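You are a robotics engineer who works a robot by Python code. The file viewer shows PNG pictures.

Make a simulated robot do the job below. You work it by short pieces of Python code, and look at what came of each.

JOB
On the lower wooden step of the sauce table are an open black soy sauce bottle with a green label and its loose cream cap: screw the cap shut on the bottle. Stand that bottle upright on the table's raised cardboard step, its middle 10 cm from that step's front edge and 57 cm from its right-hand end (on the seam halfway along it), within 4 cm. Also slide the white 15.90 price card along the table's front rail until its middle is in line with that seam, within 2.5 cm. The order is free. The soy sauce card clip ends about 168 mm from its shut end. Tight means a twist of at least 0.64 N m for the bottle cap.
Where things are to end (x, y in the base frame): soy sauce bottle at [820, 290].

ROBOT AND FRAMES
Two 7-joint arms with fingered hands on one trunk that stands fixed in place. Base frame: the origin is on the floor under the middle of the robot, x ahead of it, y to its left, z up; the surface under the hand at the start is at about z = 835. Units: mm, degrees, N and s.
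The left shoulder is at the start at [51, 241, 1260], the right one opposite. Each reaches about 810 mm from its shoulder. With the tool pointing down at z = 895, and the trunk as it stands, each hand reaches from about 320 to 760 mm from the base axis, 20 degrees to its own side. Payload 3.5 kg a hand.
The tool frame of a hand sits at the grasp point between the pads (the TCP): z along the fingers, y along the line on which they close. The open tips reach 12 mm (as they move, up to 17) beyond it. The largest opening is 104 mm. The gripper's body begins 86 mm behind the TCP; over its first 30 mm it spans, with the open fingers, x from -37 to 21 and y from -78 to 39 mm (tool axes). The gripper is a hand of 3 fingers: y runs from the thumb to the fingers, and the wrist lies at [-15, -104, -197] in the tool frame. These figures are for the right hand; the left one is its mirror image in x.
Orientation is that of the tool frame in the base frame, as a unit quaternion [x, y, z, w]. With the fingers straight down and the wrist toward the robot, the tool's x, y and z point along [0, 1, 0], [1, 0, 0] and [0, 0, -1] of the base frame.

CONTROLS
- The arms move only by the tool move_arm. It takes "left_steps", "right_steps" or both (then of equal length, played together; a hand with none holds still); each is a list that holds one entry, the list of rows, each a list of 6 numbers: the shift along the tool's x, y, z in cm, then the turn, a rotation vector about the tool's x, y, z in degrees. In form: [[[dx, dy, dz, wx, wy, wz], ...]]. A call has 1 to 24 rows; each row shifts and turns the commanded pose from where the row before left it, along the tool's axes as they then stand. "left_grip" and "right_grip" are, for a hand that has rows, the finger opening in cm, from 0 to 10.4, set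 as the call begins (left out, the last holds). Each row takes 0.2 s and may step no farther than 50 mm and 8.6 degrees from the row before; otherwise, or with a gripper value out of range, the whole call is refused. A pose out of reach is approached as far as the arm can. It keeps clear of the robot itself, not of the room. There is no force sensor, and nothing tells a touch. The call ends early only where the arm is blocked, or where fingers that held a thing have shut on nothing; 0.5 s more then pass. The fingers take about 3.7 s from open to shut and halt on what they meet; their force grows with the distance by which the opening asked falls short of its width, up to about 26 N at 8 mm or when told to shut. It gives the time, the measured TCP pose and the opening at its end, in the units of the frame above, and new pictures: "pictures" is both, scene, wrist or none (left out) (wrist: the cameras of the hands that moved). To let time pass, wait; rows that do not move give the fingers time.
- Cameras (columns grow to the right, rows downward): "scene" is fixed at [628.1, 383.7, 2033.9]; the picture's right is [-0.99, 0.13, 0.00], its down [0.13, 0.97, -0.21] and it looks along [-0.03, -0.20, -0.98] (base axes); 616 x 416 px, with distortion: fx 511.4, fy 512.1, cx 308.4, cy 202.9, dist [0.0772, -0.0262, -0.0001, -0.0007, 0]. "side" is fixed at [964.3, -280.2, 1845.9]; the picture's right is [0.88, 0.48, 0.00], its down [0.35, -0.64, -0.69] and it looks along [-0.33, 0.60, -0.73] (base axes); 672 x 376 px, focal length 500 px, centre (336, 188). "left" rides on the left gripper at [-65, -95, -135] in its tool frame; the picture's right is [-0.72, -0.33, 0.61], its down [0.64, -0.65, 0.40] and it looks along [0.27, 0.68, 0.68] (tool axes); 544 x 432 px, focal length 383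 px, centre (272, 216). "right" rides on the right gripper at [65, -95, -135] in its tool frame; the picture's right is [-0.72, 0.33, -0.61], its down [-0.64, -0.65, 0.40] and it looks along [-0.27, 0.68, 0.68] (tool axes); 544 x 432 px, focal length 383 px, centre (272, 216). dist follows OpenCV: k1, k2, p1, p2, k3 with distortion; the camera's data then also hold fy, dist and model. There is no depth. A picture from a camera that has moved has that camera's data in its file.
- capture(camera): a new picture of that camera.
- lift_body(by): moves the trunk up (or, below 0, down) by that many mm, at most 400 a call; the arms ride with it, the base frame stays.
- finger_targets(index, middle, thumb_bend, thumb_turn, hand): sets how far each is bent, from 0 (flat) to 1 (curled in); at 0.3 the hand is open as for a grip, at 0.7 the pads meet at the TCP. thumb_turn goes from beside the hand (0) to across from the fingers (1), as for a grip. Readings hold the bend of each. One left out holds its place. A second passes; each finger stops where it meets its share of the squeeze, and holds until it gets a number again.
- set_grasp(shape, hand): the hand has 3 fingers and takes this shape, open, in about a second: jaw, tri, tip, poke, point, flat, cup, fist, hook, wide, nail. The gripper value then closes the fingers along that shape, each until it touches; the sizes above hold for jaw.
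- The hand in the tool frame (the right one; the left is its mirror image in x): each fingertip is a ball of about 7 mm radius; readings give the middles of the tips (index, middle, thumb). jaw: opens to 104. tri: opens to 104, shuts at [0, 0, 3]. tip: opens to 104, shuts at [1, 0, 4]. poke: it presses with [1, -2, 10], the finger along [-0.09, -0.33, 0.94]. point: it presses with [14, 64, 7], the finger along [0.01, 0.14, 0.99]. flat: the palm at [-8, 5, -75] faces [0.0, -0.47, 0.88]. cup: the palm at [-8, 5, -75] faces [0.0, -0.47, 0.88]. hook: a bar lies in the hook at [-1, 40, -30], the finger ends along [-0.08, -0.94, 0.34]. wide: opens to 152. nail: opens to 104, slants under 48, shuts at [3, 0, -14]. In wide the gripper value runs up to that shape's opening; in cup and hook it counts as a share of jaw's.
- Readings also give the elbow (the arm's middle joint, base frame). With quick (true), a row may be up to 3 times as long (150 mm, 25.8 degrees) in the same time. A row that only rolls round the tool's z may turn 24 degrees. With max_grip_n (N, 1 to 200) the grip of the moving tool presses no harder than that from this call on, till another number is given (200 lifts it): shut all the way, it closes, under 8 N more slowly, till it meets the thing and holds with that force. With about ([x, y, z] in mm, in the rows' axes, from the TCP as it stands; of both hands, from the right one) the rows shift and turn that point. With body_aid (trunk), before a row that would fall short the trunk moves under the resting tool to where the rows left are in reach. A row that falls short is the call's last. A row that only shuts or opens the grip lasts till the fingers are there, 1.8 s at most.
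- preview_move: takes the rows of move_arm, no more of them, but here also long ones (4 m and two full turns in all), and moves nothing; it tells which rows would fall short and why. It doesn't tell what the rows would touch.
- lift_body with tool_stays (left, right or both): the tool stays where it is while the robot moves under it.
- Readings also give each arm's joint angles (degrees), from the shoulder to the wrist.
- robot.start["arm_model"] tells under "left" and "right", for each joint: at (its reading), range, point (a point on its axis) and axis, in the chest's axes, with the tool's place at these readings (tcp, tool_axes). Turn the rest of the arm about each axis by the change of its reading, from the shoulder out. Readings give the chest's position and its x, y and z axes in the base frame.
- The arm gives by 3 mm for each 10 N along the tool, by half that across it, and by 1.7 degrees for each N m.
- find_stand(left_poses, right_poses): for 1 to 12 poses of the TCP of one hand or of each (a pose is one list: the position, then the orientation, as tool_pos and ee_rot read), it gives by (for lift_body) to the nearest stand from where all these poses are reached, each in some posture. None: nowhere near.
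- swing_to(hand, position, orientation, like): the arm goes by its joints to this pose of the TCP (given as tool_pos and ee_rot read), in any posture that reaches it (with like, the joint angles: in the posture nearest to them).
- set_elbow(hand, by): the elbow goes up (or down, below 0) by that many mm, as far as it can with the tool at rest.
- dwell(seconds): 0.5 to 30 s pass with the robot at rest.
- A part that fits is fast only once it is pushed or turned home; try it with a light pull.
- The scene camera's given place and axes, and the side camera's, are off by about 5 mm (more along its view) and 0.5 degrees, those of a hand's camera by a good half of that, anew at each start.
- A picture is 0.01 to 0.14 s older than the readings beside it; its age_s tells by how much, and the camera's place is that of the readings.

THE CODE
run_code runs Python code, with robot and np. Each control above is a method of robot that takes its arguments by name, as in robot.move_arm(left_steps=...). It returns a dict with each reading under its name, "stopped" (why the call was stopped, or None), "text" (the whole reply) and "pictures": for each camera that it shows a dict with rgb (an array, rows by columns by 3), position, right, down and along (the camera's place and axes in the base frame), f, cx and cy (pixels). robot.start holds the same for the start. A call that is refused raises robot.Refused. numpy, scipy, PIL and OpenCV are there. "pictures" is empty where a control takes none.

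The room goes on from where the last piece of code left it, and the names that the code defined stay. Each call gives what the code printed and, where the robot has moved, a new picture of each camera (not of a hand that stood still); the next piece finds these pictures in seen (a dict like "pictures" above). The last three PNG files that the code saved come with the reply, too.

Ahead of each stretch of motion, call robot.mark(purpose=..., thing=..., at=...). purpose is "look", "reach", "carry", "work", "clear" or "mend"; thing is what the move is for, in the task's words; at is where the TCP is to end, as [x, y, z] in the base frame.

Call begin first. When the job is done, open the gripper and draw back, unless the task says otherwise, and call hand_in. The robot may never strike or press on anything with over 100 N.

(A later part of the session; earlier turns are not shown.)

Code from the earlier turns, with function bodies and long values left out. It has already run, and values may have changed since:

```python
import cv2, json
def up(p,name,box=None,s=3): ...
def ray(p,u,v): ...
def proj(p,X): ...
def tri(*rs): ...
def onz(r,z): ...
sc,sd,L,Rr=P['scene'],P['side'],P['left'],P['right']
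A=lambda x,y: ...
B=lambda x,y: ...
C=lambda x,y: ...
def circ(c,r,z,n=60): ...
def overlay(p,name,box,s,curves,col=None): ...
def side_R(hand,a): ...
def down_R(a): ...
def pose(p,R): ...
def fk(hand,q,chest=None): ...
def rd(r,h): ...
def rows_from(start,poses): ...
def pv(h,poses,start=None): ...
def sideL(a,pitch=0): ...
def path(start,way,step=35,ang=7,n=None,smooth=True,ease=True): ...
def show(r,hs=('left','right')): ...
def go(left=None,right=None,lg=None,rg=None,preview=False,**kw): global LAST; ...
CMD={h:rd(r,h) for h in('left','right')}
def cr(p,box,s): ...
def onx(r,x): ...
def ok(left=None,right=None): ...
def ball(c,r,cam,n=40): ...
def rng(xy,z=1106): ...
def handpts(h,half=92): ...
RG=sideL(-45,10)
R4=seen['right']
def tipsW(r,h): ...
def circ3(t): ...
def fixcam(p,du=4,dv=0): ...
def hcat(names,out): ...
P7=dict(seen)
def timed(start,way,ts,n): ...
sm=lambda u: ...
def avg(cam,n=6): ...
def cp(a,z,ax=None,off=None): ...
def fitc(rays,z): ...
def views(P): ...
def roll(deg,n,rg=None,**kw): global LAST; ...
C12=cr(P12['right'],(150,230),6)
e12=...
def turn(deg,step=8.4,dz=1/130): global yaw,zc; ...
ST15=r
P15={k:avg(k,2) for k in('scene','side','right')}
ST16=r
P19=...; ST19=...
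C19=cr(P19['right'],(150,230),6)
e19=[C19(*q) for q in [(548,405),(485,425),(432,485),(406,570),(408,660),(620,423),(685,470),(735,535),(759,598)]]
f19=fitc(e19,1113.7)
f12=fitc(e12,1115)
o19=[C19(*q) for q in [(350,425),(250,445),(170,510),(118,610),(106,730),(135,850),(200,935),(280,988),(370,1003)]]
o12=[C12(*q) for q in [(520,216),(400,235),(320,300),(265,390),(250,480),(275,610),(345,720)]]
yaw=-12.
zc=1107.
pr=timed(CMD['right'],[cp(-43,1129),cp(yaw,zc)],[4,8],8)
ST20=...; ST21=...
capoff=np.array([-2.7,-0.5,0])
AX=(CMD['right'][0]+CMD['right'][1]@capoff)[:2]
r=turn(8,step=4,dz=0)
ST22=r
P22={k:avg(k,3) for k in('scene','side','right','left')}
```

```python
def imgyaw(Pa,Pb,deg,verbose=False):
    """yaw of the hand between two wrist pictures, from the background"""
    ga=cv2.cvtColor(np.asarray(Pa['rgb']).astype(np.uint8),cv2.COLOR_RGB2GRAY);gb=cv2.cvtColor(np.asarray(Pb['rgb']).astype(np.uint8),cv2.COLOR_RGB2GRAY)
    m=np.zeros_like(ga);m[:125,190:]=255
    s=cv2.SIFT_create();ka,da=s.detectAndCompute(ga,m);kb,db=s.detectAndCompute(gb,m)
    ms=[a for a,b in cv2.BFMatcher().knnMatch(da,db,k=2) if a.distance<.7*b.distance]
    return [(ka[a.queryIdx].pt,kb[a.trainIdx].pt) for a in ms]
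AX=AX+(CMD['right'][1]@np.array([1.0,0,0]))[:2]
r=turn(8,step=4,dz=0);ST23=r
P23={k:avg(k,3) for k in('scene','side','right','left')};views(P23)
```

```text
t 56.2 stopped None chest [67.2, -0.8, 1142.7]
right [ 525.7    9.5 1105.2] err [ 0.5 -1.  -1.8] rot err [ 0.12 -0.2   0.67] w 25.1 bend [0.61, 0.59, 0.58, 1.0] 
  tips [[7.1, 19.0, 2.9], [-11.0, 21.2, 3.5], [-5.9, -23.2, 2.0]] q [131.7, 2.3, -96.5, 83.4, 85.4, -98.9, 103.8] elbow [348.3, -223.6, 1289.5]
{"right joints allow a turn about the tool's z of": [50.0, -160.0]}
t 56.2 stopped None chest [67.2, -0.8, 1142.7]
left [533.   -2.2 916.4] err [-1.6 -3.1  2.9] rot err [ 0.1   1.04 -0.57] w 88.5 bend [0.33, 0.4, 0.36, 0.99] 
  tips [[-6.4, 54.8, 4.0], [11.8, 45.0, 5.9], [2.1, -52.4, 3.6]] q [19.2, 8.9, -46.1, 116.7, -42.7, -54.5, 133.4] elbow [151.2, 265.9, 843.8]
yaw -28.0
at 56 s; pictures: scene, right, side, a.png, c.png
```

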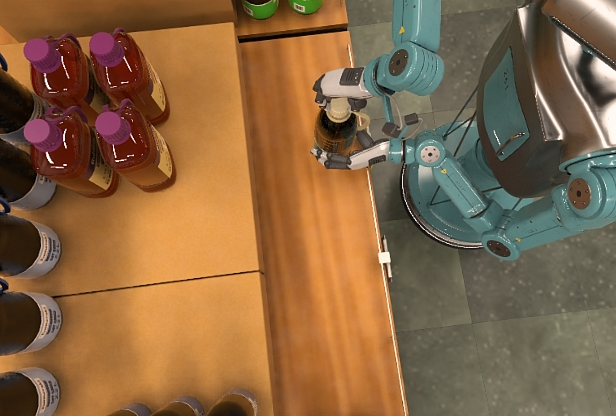

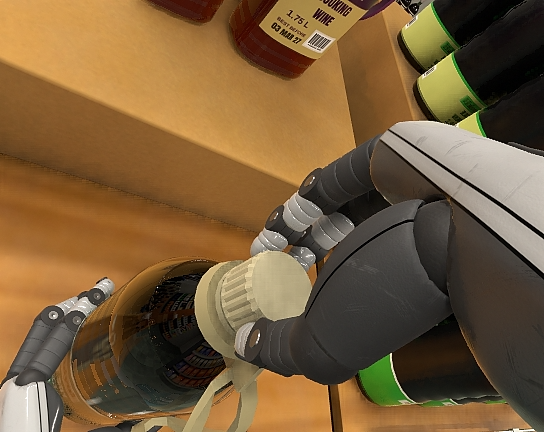

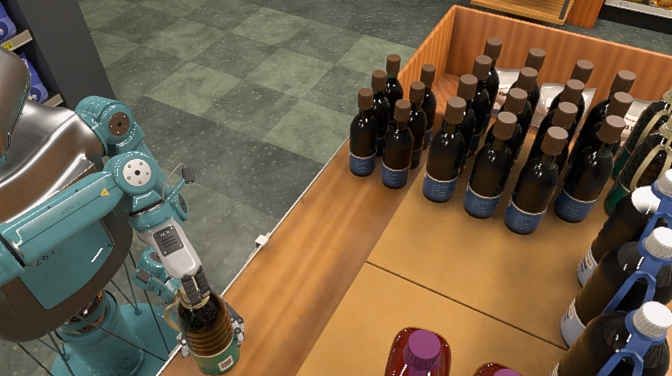

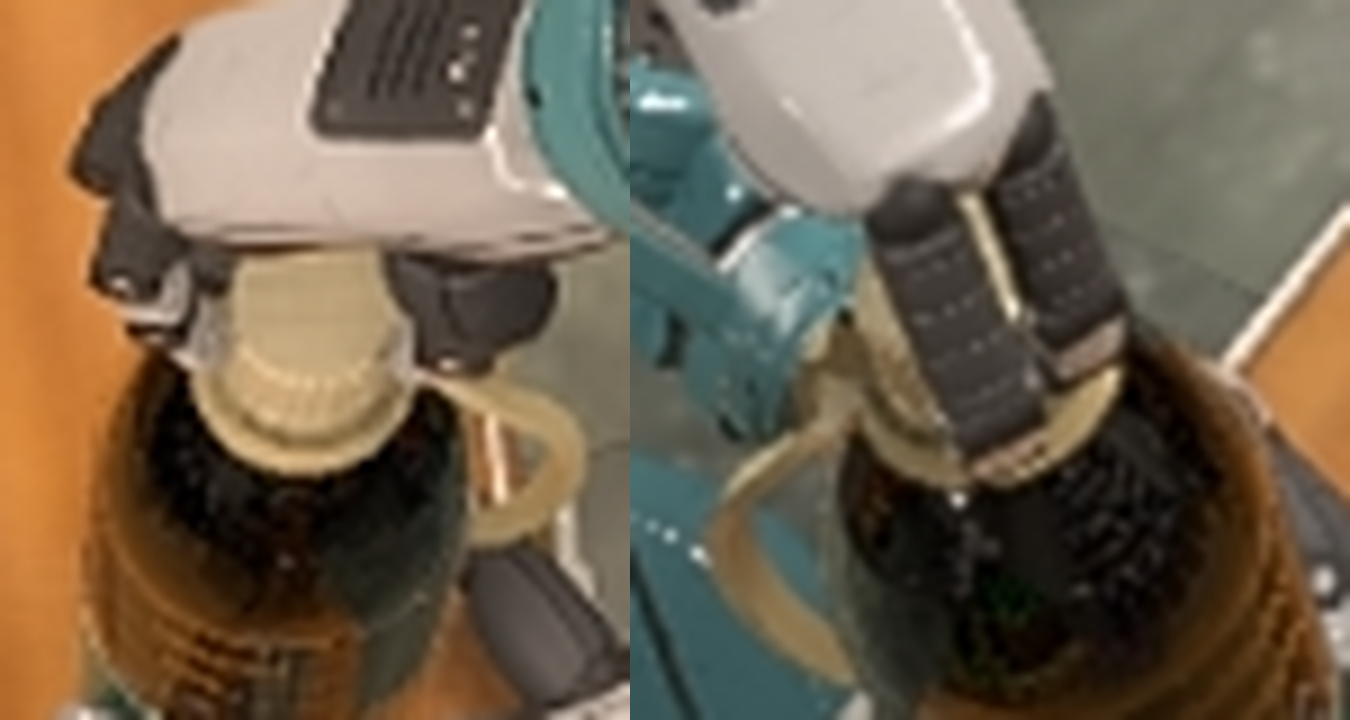

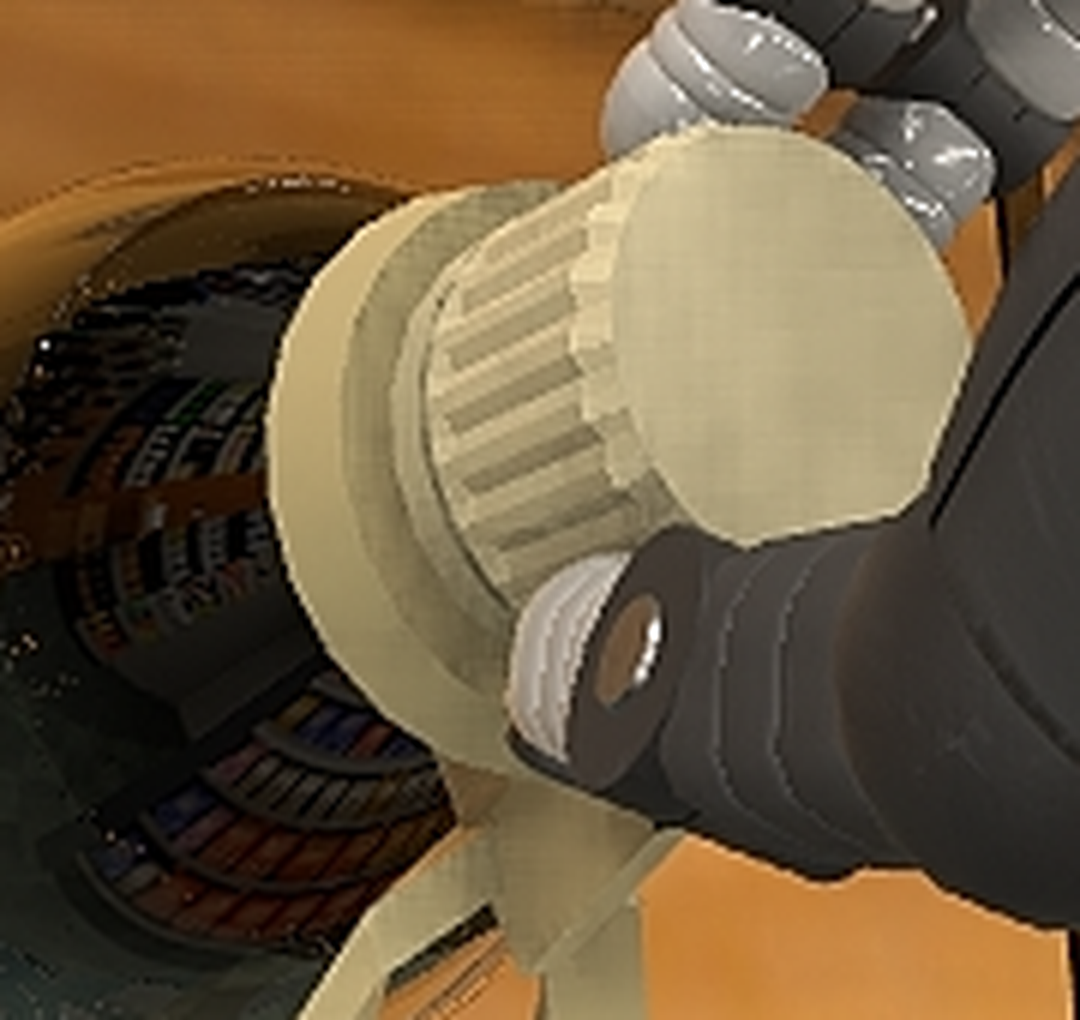

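```python
def fkyaw(s,h):
    p,R,_=fk(h,s[h+'_joint angles'],(np.array(s['chest position']),np.array(s['chest axes']).T))
    return np.degrees(np.arctan2(R[1,1],R[0,1]))
AX=AX+(CMD['right'][1]@np.array([1.0,0,0]))[:2]
r=turn(7,step=4,dz=0);ST24=r
P24={k:avg(k,3) for k in('scene','side','right','left')};views(P24)
LOG=[(ST15,39.2),(ST16,-10.8),(ST19,-68.8),(ST20,-12),(ST21,-12),(ST22,-20),(ST23,-28),(ST24,yaw)]
for s,y in LOG: print(y,round(fkyaw(s,'right')-y,2),round(fkyaw(s,'left')-45,2),s['right_fingertips'][2])
```

```text
t 57.1 stopped None chest [67.1, -1.0, 1142.7]
right [ 526.    10.9 1105. ] err [ 0.1 -0.3 -2. ] rot err [0.1  0.05 1.21] w 25.1 bend [0.62, 0.58, 0.58, 1.0] 
  tips [[6.6, 17.6, 3.3], [-12.0, 21.8, 3.6], [-3.3, -22.9, 1.4]] q [131.5, -0.3, -97.0, 79.2, 86.6, -102.2, 107.6] elbow [351.2, -208.6, 1291.9]
{"right joints allow a turn about the tool's z of": [40.0, -170.0]}
t 57.1 stopped None chest [67.1, -1.0, 1142.7]
left [533.1  -1.8 915.1] err [-1.5 -2.7  1.6] rot err [ 0.21  0.92 -0.77] w 90.2 bend [0.33, 0.4, 0.35, 0.99] 
  tips [[-4.9, 55.6, 3.5], [10.8, 45.3, 5.9], [1.0, -53.3, 3.0]] q [19.2, 9.1, -46.1, 116.8, -42.5, -54.3, 133.4] elbow [148.3, 269.0, 847.0]
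yaw -35.0
39.2 -0.01 0.08 [-0.1, -24.5, 2.5]
-10.8 -0.4 0.01 [-0.1, -22.4, 2.5]
-68.8 0.14 -0.01 [0.6, -36.5, 3.3]
-12 0.22 0.03 [0.6, -36.5, 3.3]
-12 0.06 -0.03 [-0.7, -24.5, 2.8]
-20 0.38 -0.18 [-3.5, -23.4, 3.9]
-28 0.68 -0.58 [-5.9, -23.2, 2.0]
-35.0 1.11 -0.81 [-3.3, -22.9, 1.4]
at 57 s; pictures: scene, right, side, a.png, c.png
```

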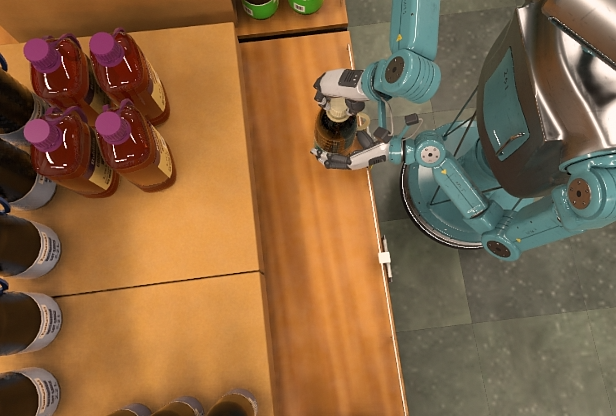

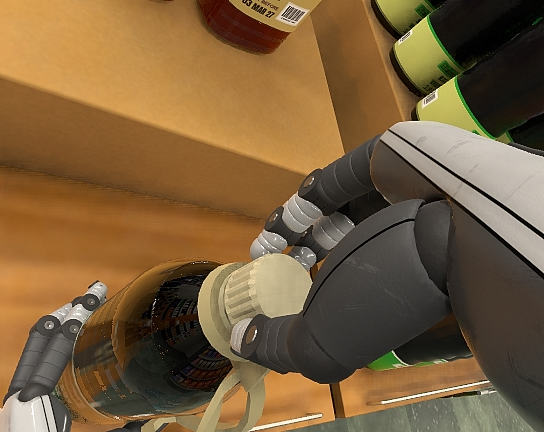

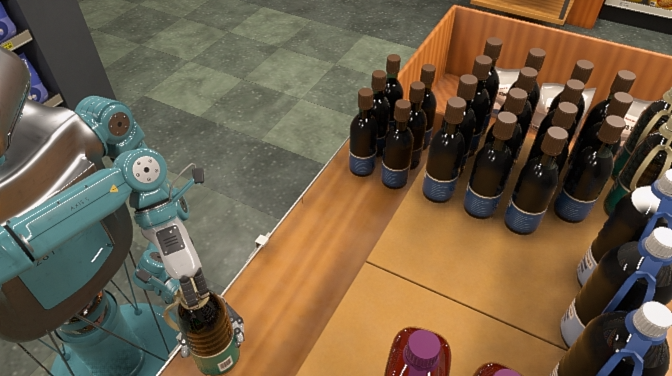

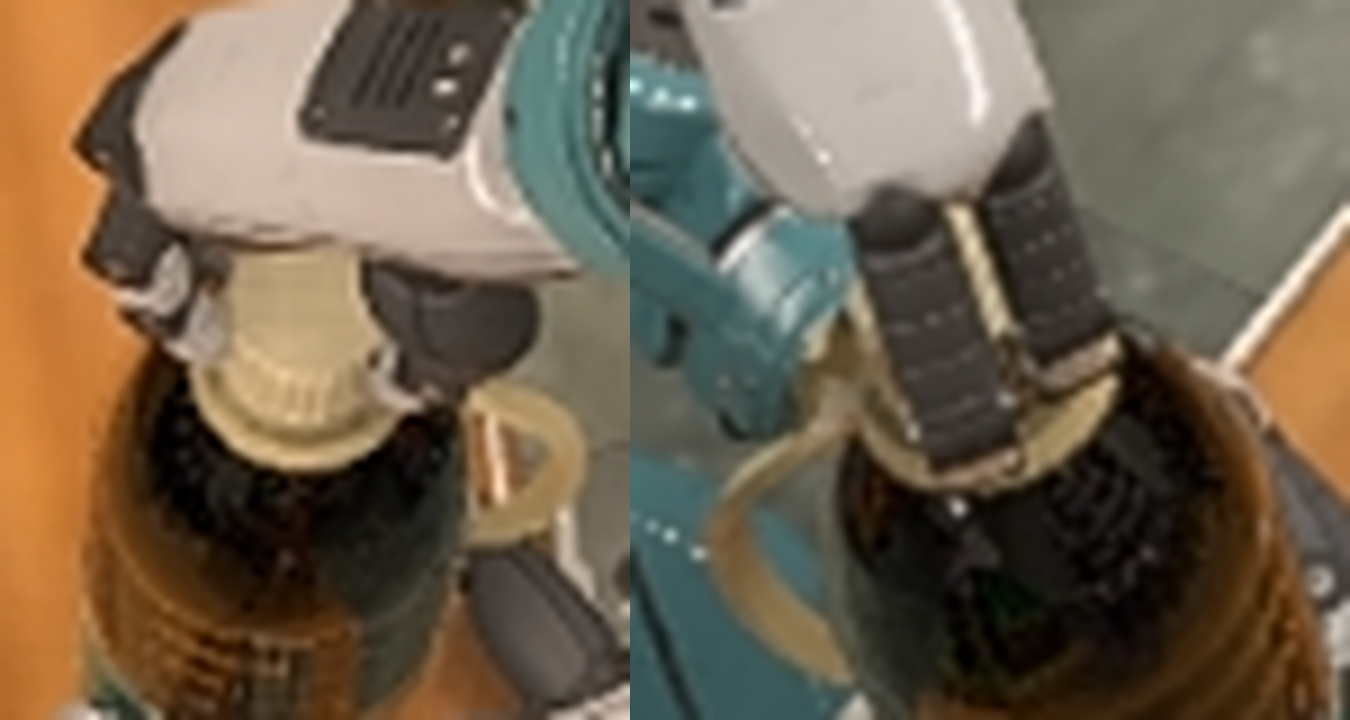

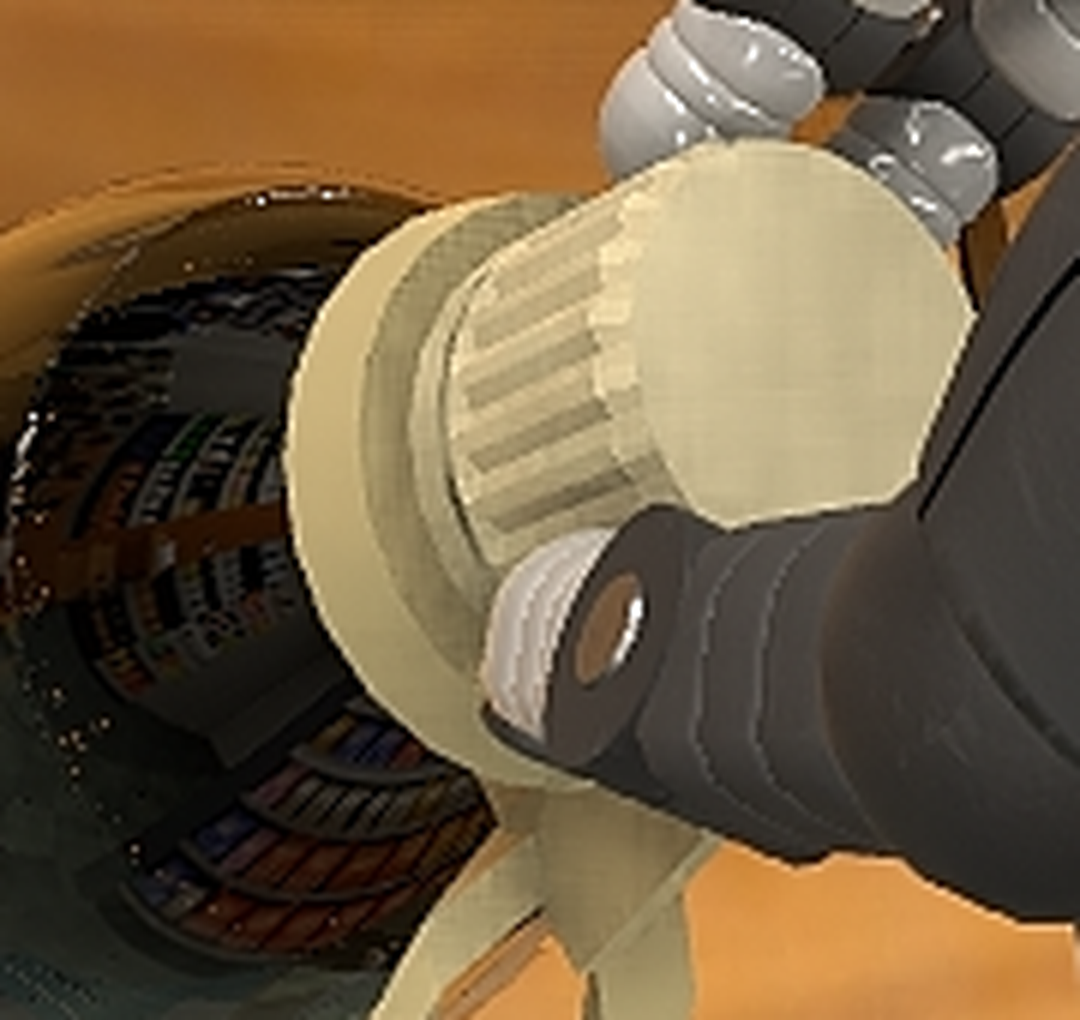

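```python
xh=(CMD['right'][1]@np.array([1.0,0,0]))[:2]
pr=[cp(yaw-1,zc,AX-2*xh),cp(yaw-2.5,zc,AX-3.5*xh),cp(yaw-4.5,zc,AX-5*xh)]
r=go(right=pr);show(r,['left']);yaw-=4.5;AX=AX-5*xh;ST25=r
P25={k:avg(k,3) for k in('scene','side','right','left')};views(P25)
LOG.append((ST25,yaw))
for s,y in LOG[-3:]: print(y,round(fkyaw(s,'right')-y,2),round(fkyaw(s,'left')-45,2),s['right_fingertips'][2],circ3(s['right_fingertips']))
```

```text
t 58.1 stopped None chest [66.9, -0.8, 1142.7]
right [ 523.7    7.2 1105.8] err [ 0.5  0.3 -1.2] rot err [ 0.1  -0.21  1.45] w 25.1 bend [0.63, 0.58, 0.58, 1.0] 
  tips [[6.6, 17.6, 3.3], [-12.0, 21.8, 3.6], [-0.9, -23.6, 3.1]] q [131.6, -1.0, -97.2, 78.4, 87.5, -104.3, 111.1] elbow [347.4, -207.4, 1289.1]
{"right joints allow a turn about the tool's z of": [40.0, -170.0]}
t 58.1 stopped None chest [66.9, -0.8, 1142.7]
left [529.2  -3.9 915.9] err [-5.4 -4.8  2.4] rot err [ 0.22  0.56 -0.94] w 91.1 bend [0.33, 0.4, 0.35, 0.99] 
  tips [[-4.9, 55.6, 3.5], [10.8, 45.3, 5.9], [2.4, -54.2, 3.4]] q [19.0, 9.2, -46.2, 116.9, -42.9, -53.9, 133.6] elbow [148.3, 269.0, 847.0]
-28 0.68 -0.58 [-5.9, -23.2, 2.0] (array([-4.5, -0.5]), np.float64(22.7))
-35.0 1.11 -0.81 [-3.3, -22.9, 1.4] (array([-7.3, -0.5]), np.float64(22.8))
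-39.5 1.43 -1.01 [-0.9, -23.6, 3.1] (array([-7.4, -1.1]), np.float64(23.4))
at 58 s; pictures: scene, right, side, a.png, c.png
```

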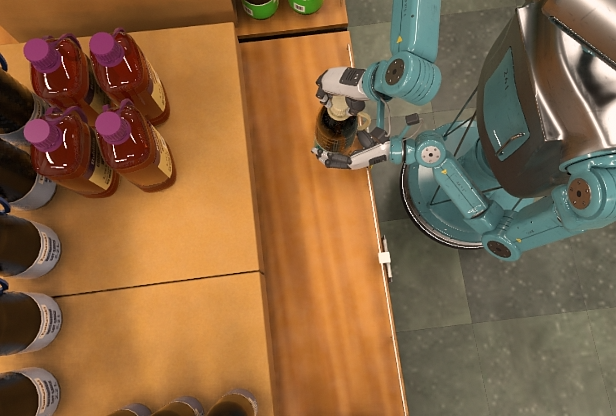

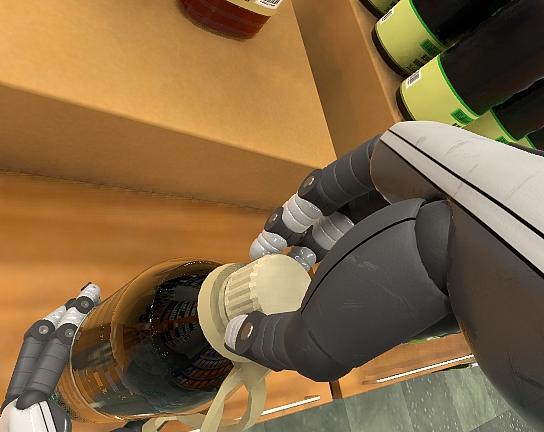

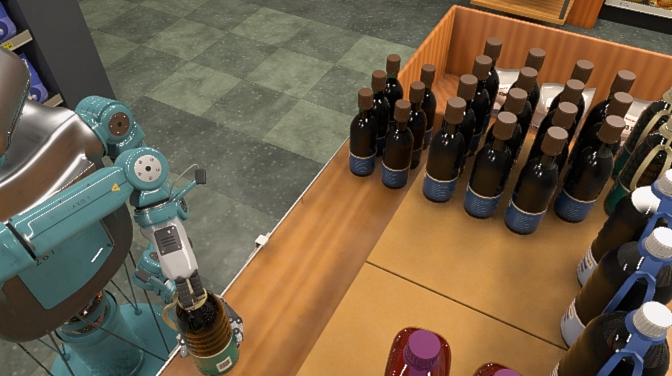

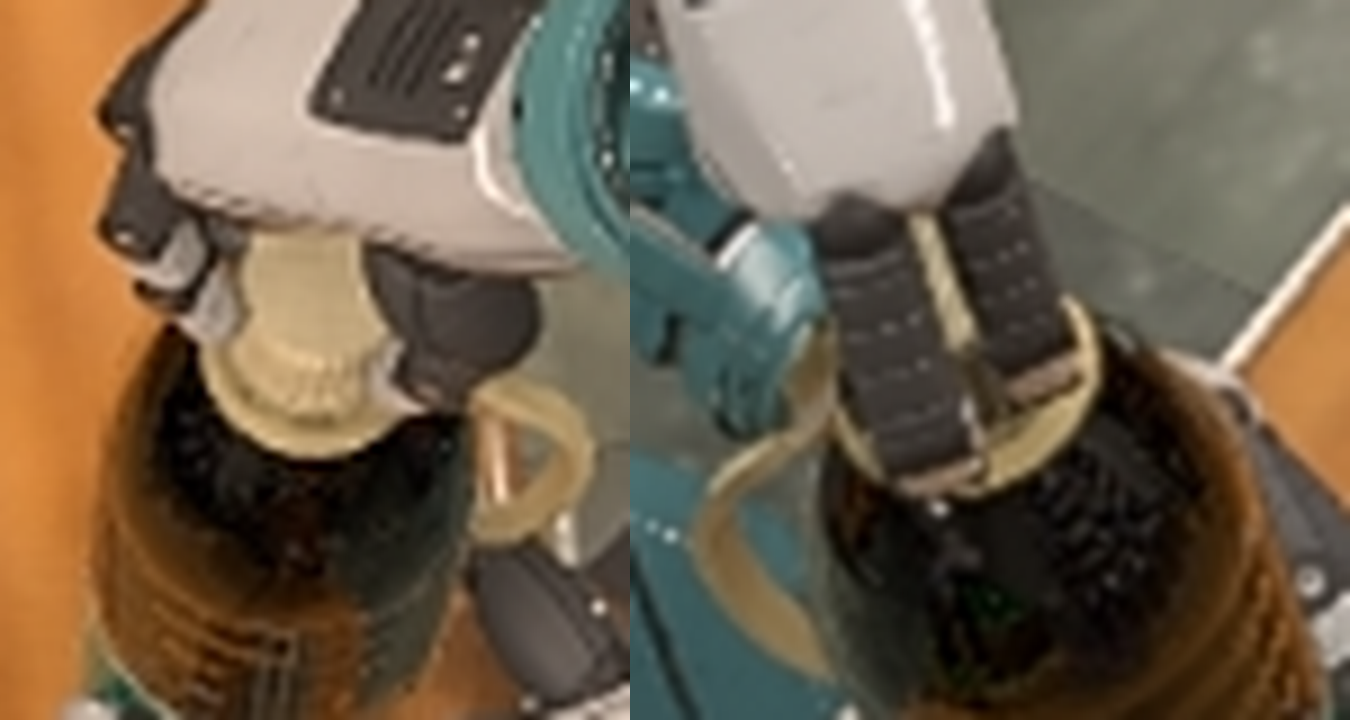

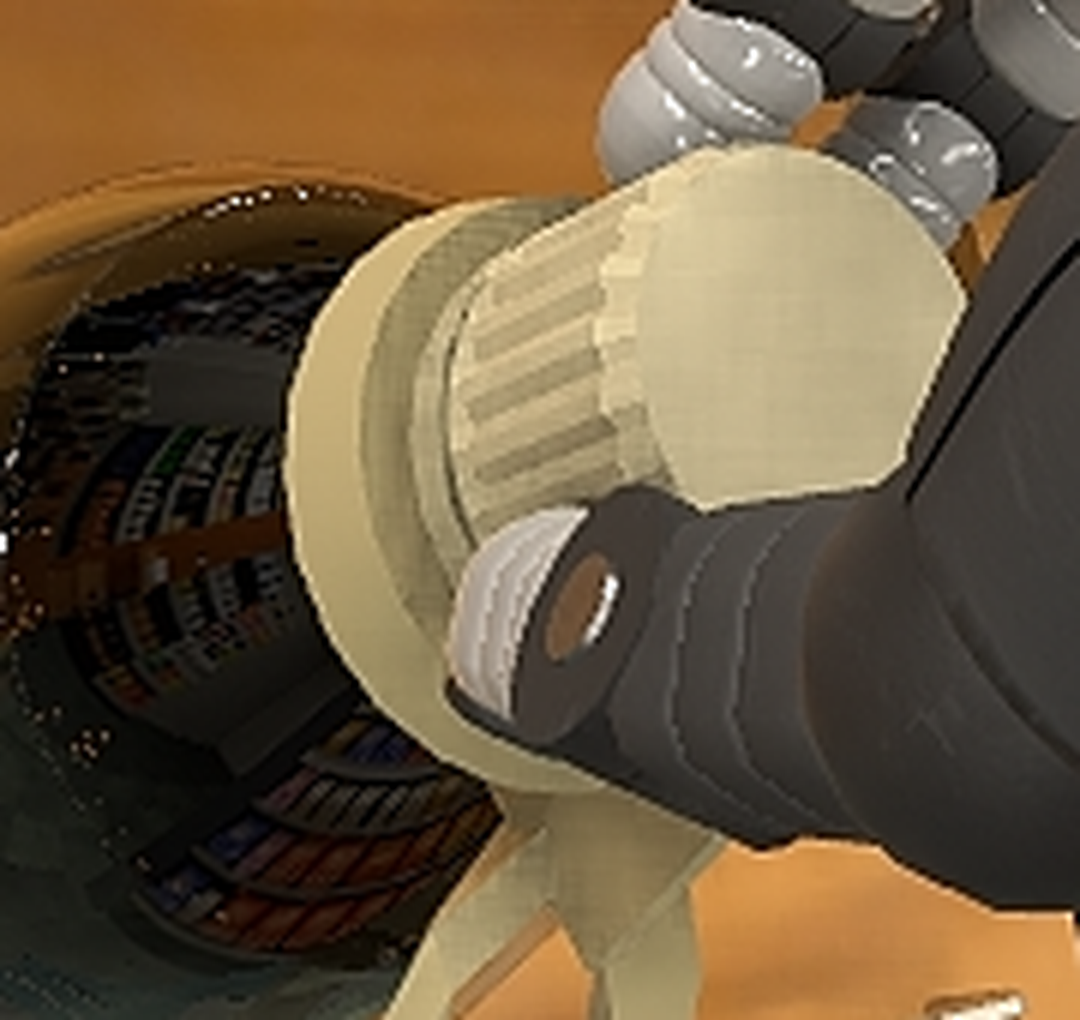

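```python
robot.mark(purpose='clear',thing='cream cap',at=[500,-190,1160])
r=go(right=[CMD['right']],rg=6.2);ST26=r;show(r,['left'])
P26={k:avg(k,3) for k in('scene','side','right','left')};views(P26)
LOG.append((ST26,yaw))
for s,y in LOG[-2:]: print(y,round(fkyaw(s,'right')-y,2),round(fkyaw(s,'left')-45,2))
m=imgyaw(P25['right'],P26['right'],0)
def az(p,q):
    d=ray(P26['right'],*q)[1];return np.degrees(np.arctan2(d[1],d[0]))
print(len(m),np.round(sorted([az(0,b)-az(0,a) for a,b in m]),2))
```

```text
t 59.7 stopped None chest [66.9, -0.9, 1142.7]
right [ 522.5    5.  1105.9] err [-0.7 -1.9 -1.1] rot err [ 0.15 -0.05  0.17] w 61.5 bend [0.46, 0.46, 0.47, 1.0] 
  tips [[5.7, 38.5, 4.5], [-10.8, 37.5, 3.9], [-0.2, -39.1, 2.5]] q [131.6, -1.3, -97.3, 77.9, 87.8, -104.9, 111.9] elbow [348.0, -206.4, 1287.5]
{"right joints allow a turn about the tool's z of": [40.0, -170.0]}
t 59.7 stopped None chest [66.9, -0.9, 1142.7]
left [ 5.309e+02 -3.000e-01  9.152e+02] err [-3.7 -1.2  1.7] rot err [ 0.13  0.57 -0.06] w 91.3 bend [0.32, 0.4, 0.35, 0.98] 
  tips [[-4.3, 54.7, 3.6], [10.8, 45.3, 5.9], [1.1, -52.9, 2.3]] q [18.8, 8.7, -46.1, 116.6, -43.8, -54.4, 133.9] elbow [148.3, 262.4, 843.3]
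-39.5 1.43 -1.01
-39.5 0.23 -0.11
21 [-5.75  0.02  0.02  0.42  1.05  1.14  1.17  1.19  1.25  1.26  1.28  1.29
  1.29  1.29  1.3   1.3   1.31  1.32  1.34  1.35  1.66]
at 60 s; pictures: scene, right, side, a.png, c.png
```

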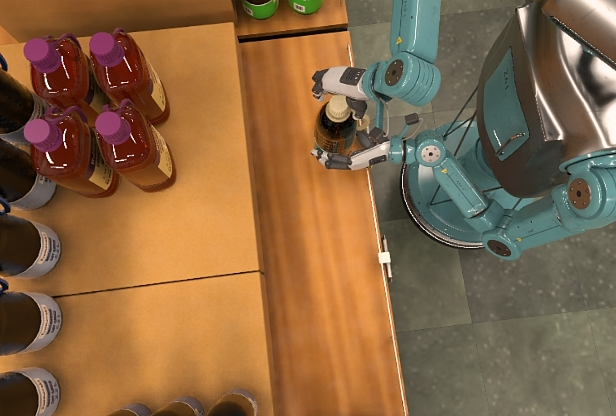

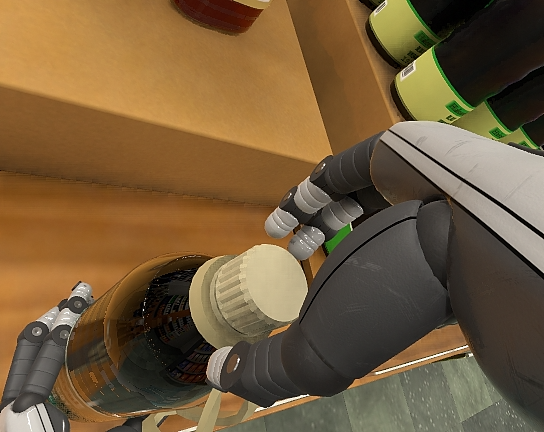

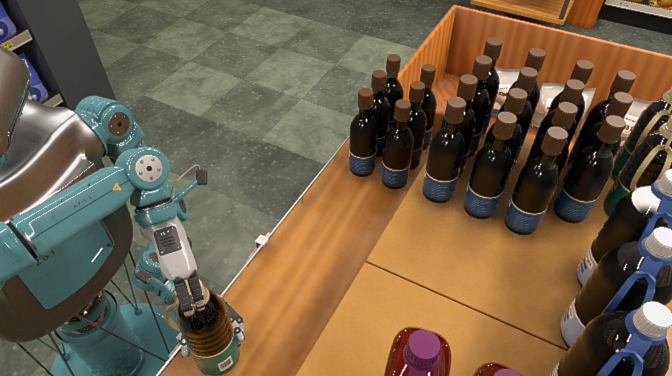

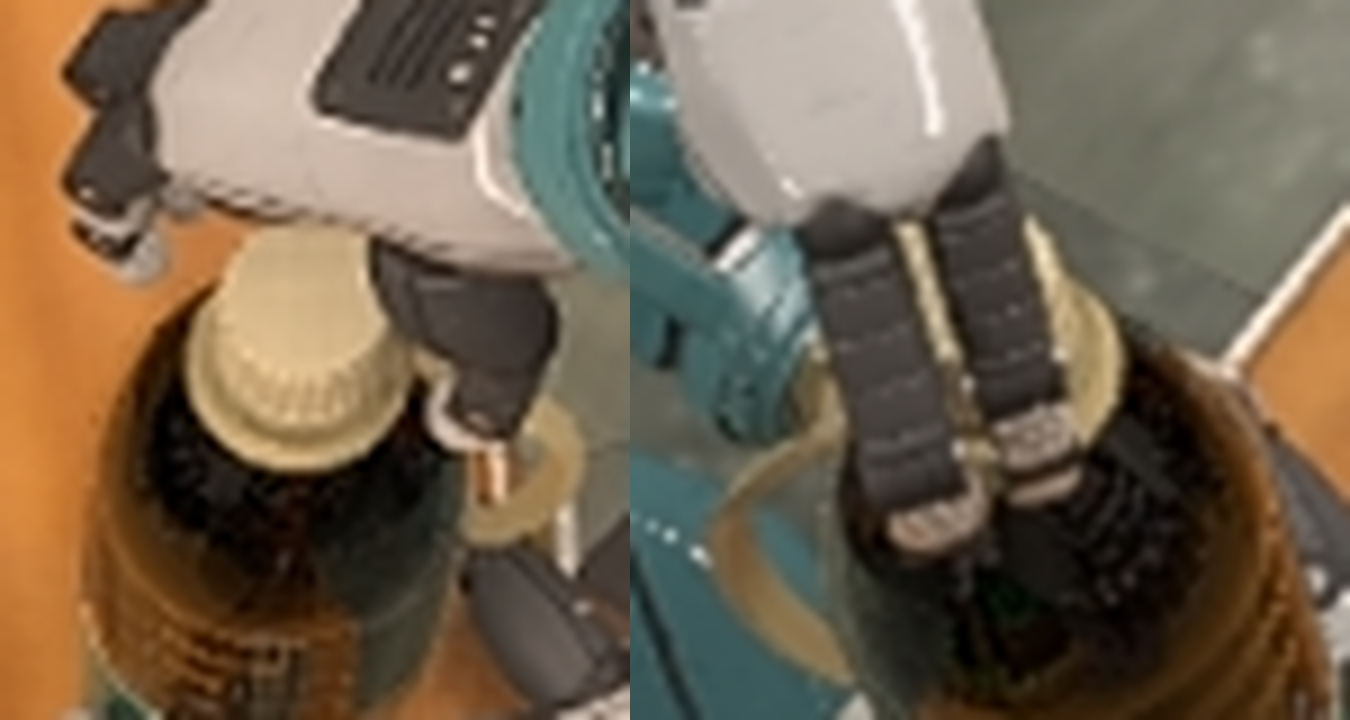

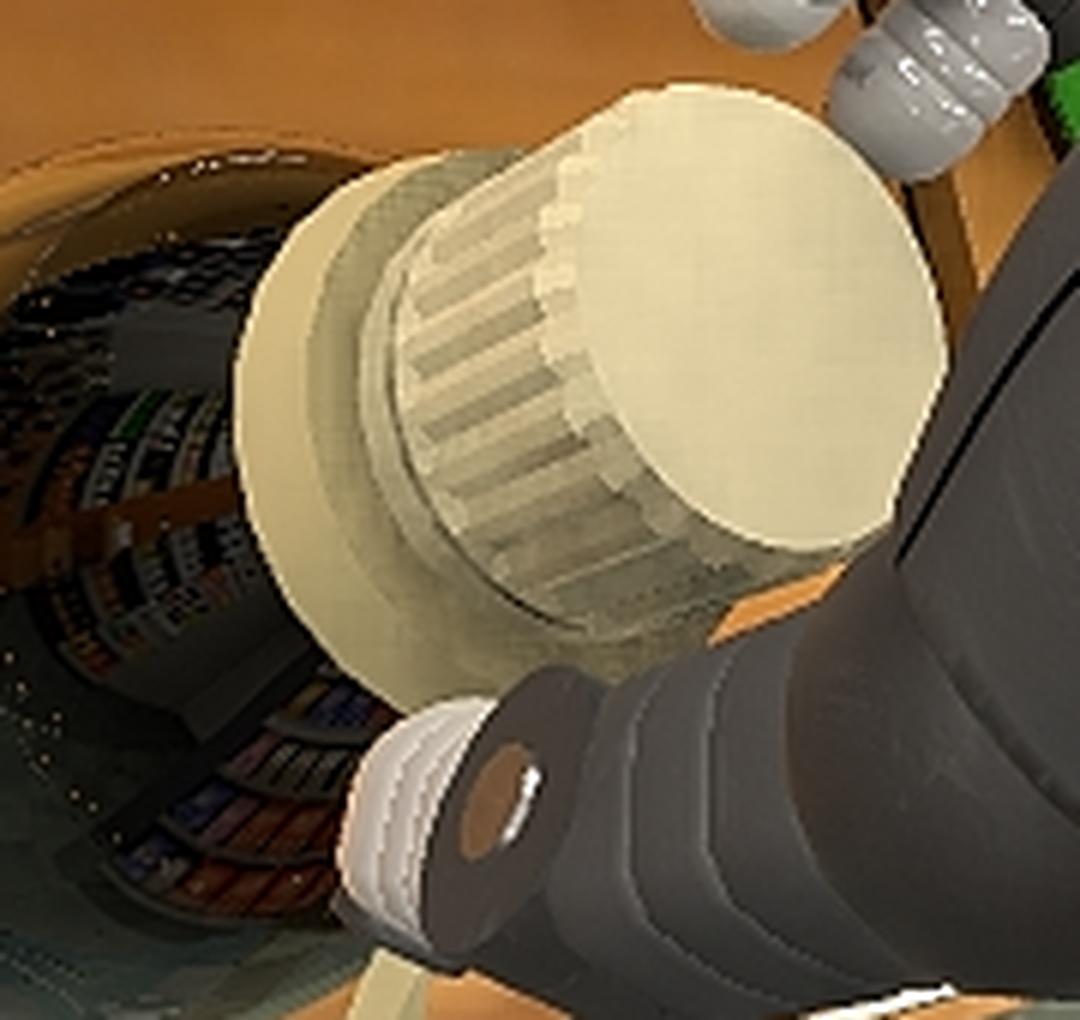

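```python
print('step top',tri(ray(R4,405,6),ray(P7['right'],323,119.5),ray(P15['right'],236,69),A(48,856),B(1083,459)))
print('step foot',tri(ray(R4,286.5,109),ray(P7['right'],257,171.5),ray(P15['right'],190,125)))
print('top/foot on x=720',[(onx(ray(p,*a),720)[2],onx(ray(p,*b),720)[2]) for p,a,b in[(R4,(405,6),(286.5,109)),(P7['right'],(323,119.5),(257,171.5)),(P15['right'],(236,69),(190,125))]])
p0,R0=CMD['right']
pr=timed(CMD['right'],[(p0+[0,-2,30],down_R(yaw+4)),((530,-170,1150),down_R(0))],[2,9],9)
robot.mark(purpose='clear',thing='cream cap',at=[530,-170,1150])
if ok(right=pr):
    r=go(right=pr);ST27=r;show(r,['left'])
    P27={k:avg(k,3) for k in('scene','side','right')}
    up(P27['scene'],'t1.png',(305,70,375,175),9);up(P27['side'],'t2.png',(155,265,255,376),9);hcat(['t1.png','t2.png'],'a.png')
```

```text
step top (array([721.7, 288.7, 965.4]), [3.6, 1.4, 1.8, 3.1, 2.7])
step foot (array([723.8, 290.7, 840.8]), [1.2, 3.2, 2.4])
top/foot on x=720 [(np.float64(964.6), np.float64(842.4)), (np.float64(968.2), np.float64(845.7)), (np.float64(966.7), np.float64(846.3))]
t 62.5 stopped None chest [66.7, 0.9, 1141.9]
right [ 530.  -168.6 1147.9] err [ 0.   1.4 -2.1] rot err [-0.16  0.32  0.16] w 61.8 bend [0.46, 0.46, 0.46, 1.0] 
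  tips [[6.4, 38.9, 3.8], [-10.8, 37.5, 3.9], [-0.2, -39.1, 2.5]] q [133.1, 41.3, -91.4, 104.1, 85.7, -86.8, 62.8] elbow [295.2, -420.7, 1269.0]
{"right joints allow a turn about the tool's z of": [110.0, -130.0]}
t 62.5 stopped None chest [66.7, 0.9, 1141.9]
left [ 5.311e+02 -3.000e-01  9.152e+02] err [-3.5 -1.2  1.7] rot err [ 0.01  0.72 -0.07] w 89.8 bend [0.32, 0.4, 0.35, 0.98] 
  tips [[-5.3, 55.9, 4.2], [12.2, 46.4, 5.1], [1.1, -51.5, 2.9]] q [18.8, 8.7, -46.0, 116.6, -43.8, -54.5, 133.9] elbow [149.5, 266.5, 840.2]
at 63 s; pictures: scene, right, side, a.png
```

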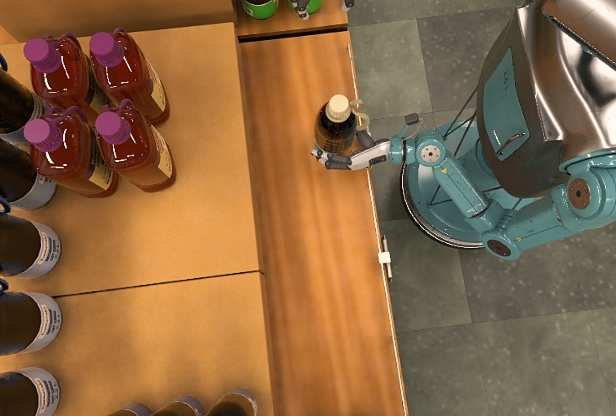

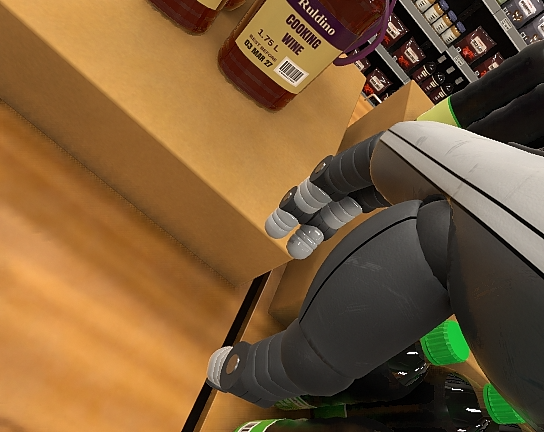

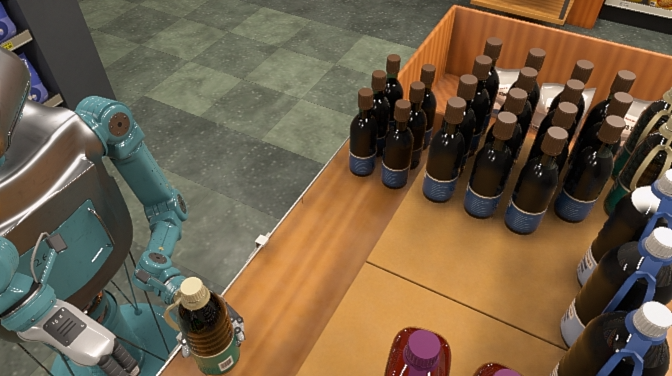

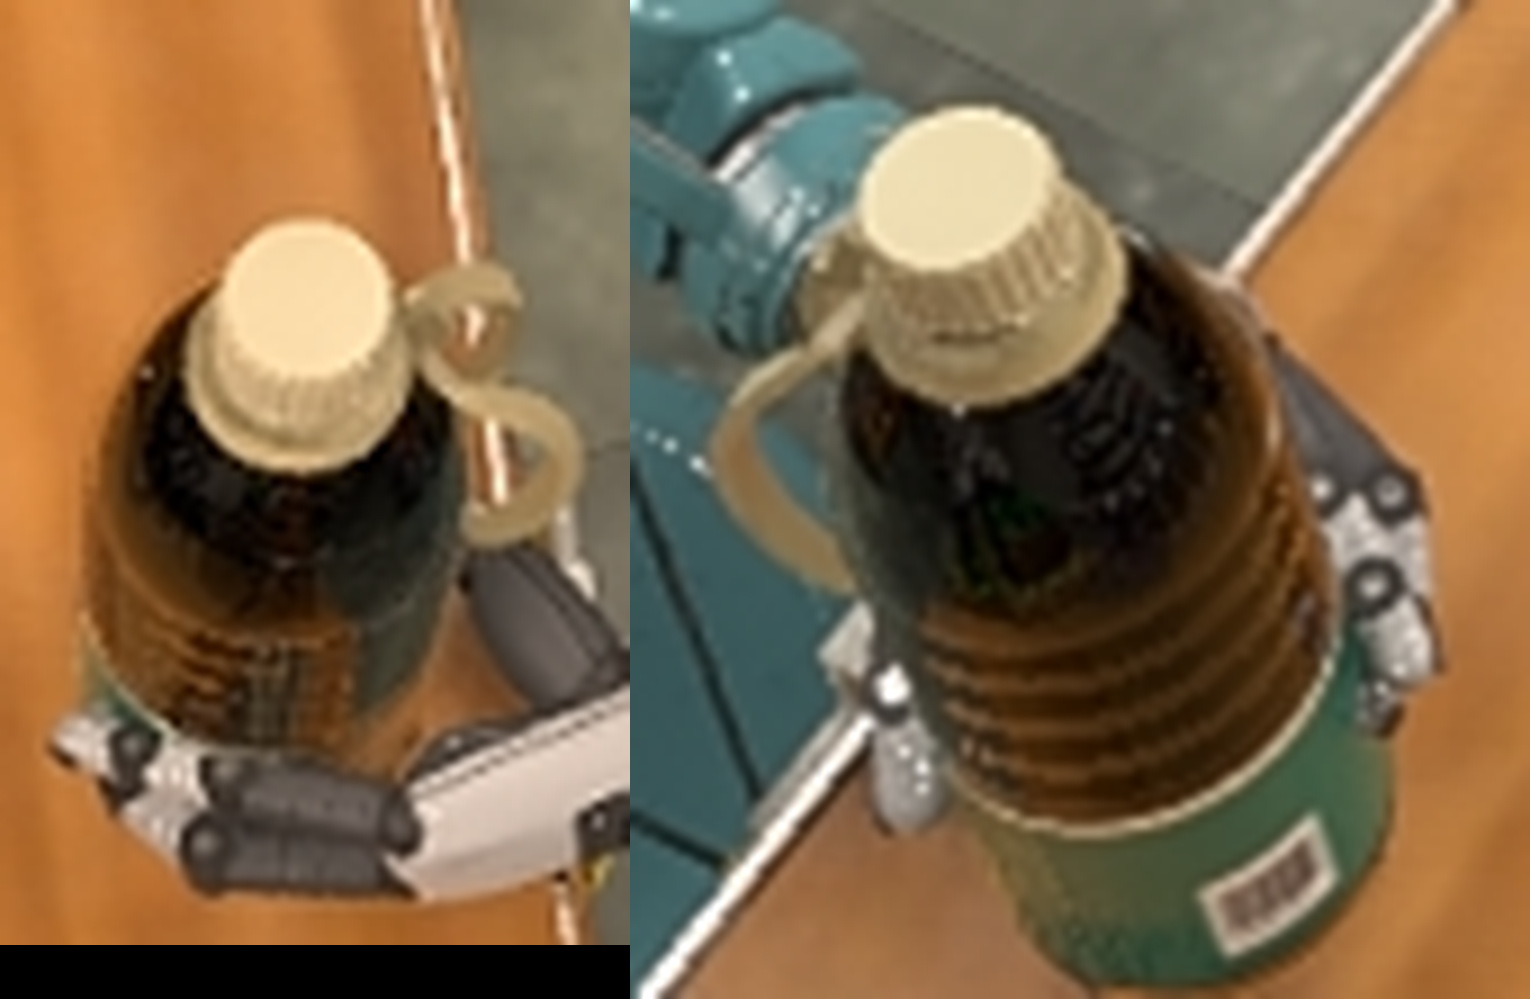

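```python
k27=tri(cr(sc,(305,70),9)(308,299),cr(sd,(155,265),9)(958-630,188));print(k27)
H0=CMD['left'][0].copy()
robot.mark(purpose='carry',thing='soy sauce bottle onto the raised cardboard step',at=[828,284,1040])
pl=[(H0+np.array(d),RG) for d in [(0,0,5),(0,1,14),(1,4,26),(3,9,40)]]
if ok(left=pl):
    r=go(left=pl);ST28=r
    P28={k:avg(k,2) for k in('scene','side')}
    up(P28['scene'],'t1.png',(305,70,375,175),9);up(P28['side'],'t2.png',(155,245,255,376),9);hcat(['t1.png','t2.png'],'a.png')
```

```text
(array([ 521.9,    6.7, 1113.3]), [1.5, 1.5])
t 63.8 stopped None chest [67.1, -0.2, 1141.2]
left [535.6   8.5 953.9] err [-2.  -1.4  0.4] rot err [-0.03  0.81  0.04] w 89.6 bend [0.32, 0.39, 0.36, 1.0] 
  tips [[-4.2, 57.0, 3.0], [12.7, 46.1, 6.2], [4.7, -50.9, 2.3]] q [24.7, 11.4, -47.5, 122.2, -37.3, -62.4, 131.3] elbow [176.1, 281.8, 857.2]
{"left joints allow a turn about the tool's z of": [350.0, -50.0]}
at 64 s; pictures: scene, left, side, a.png
```

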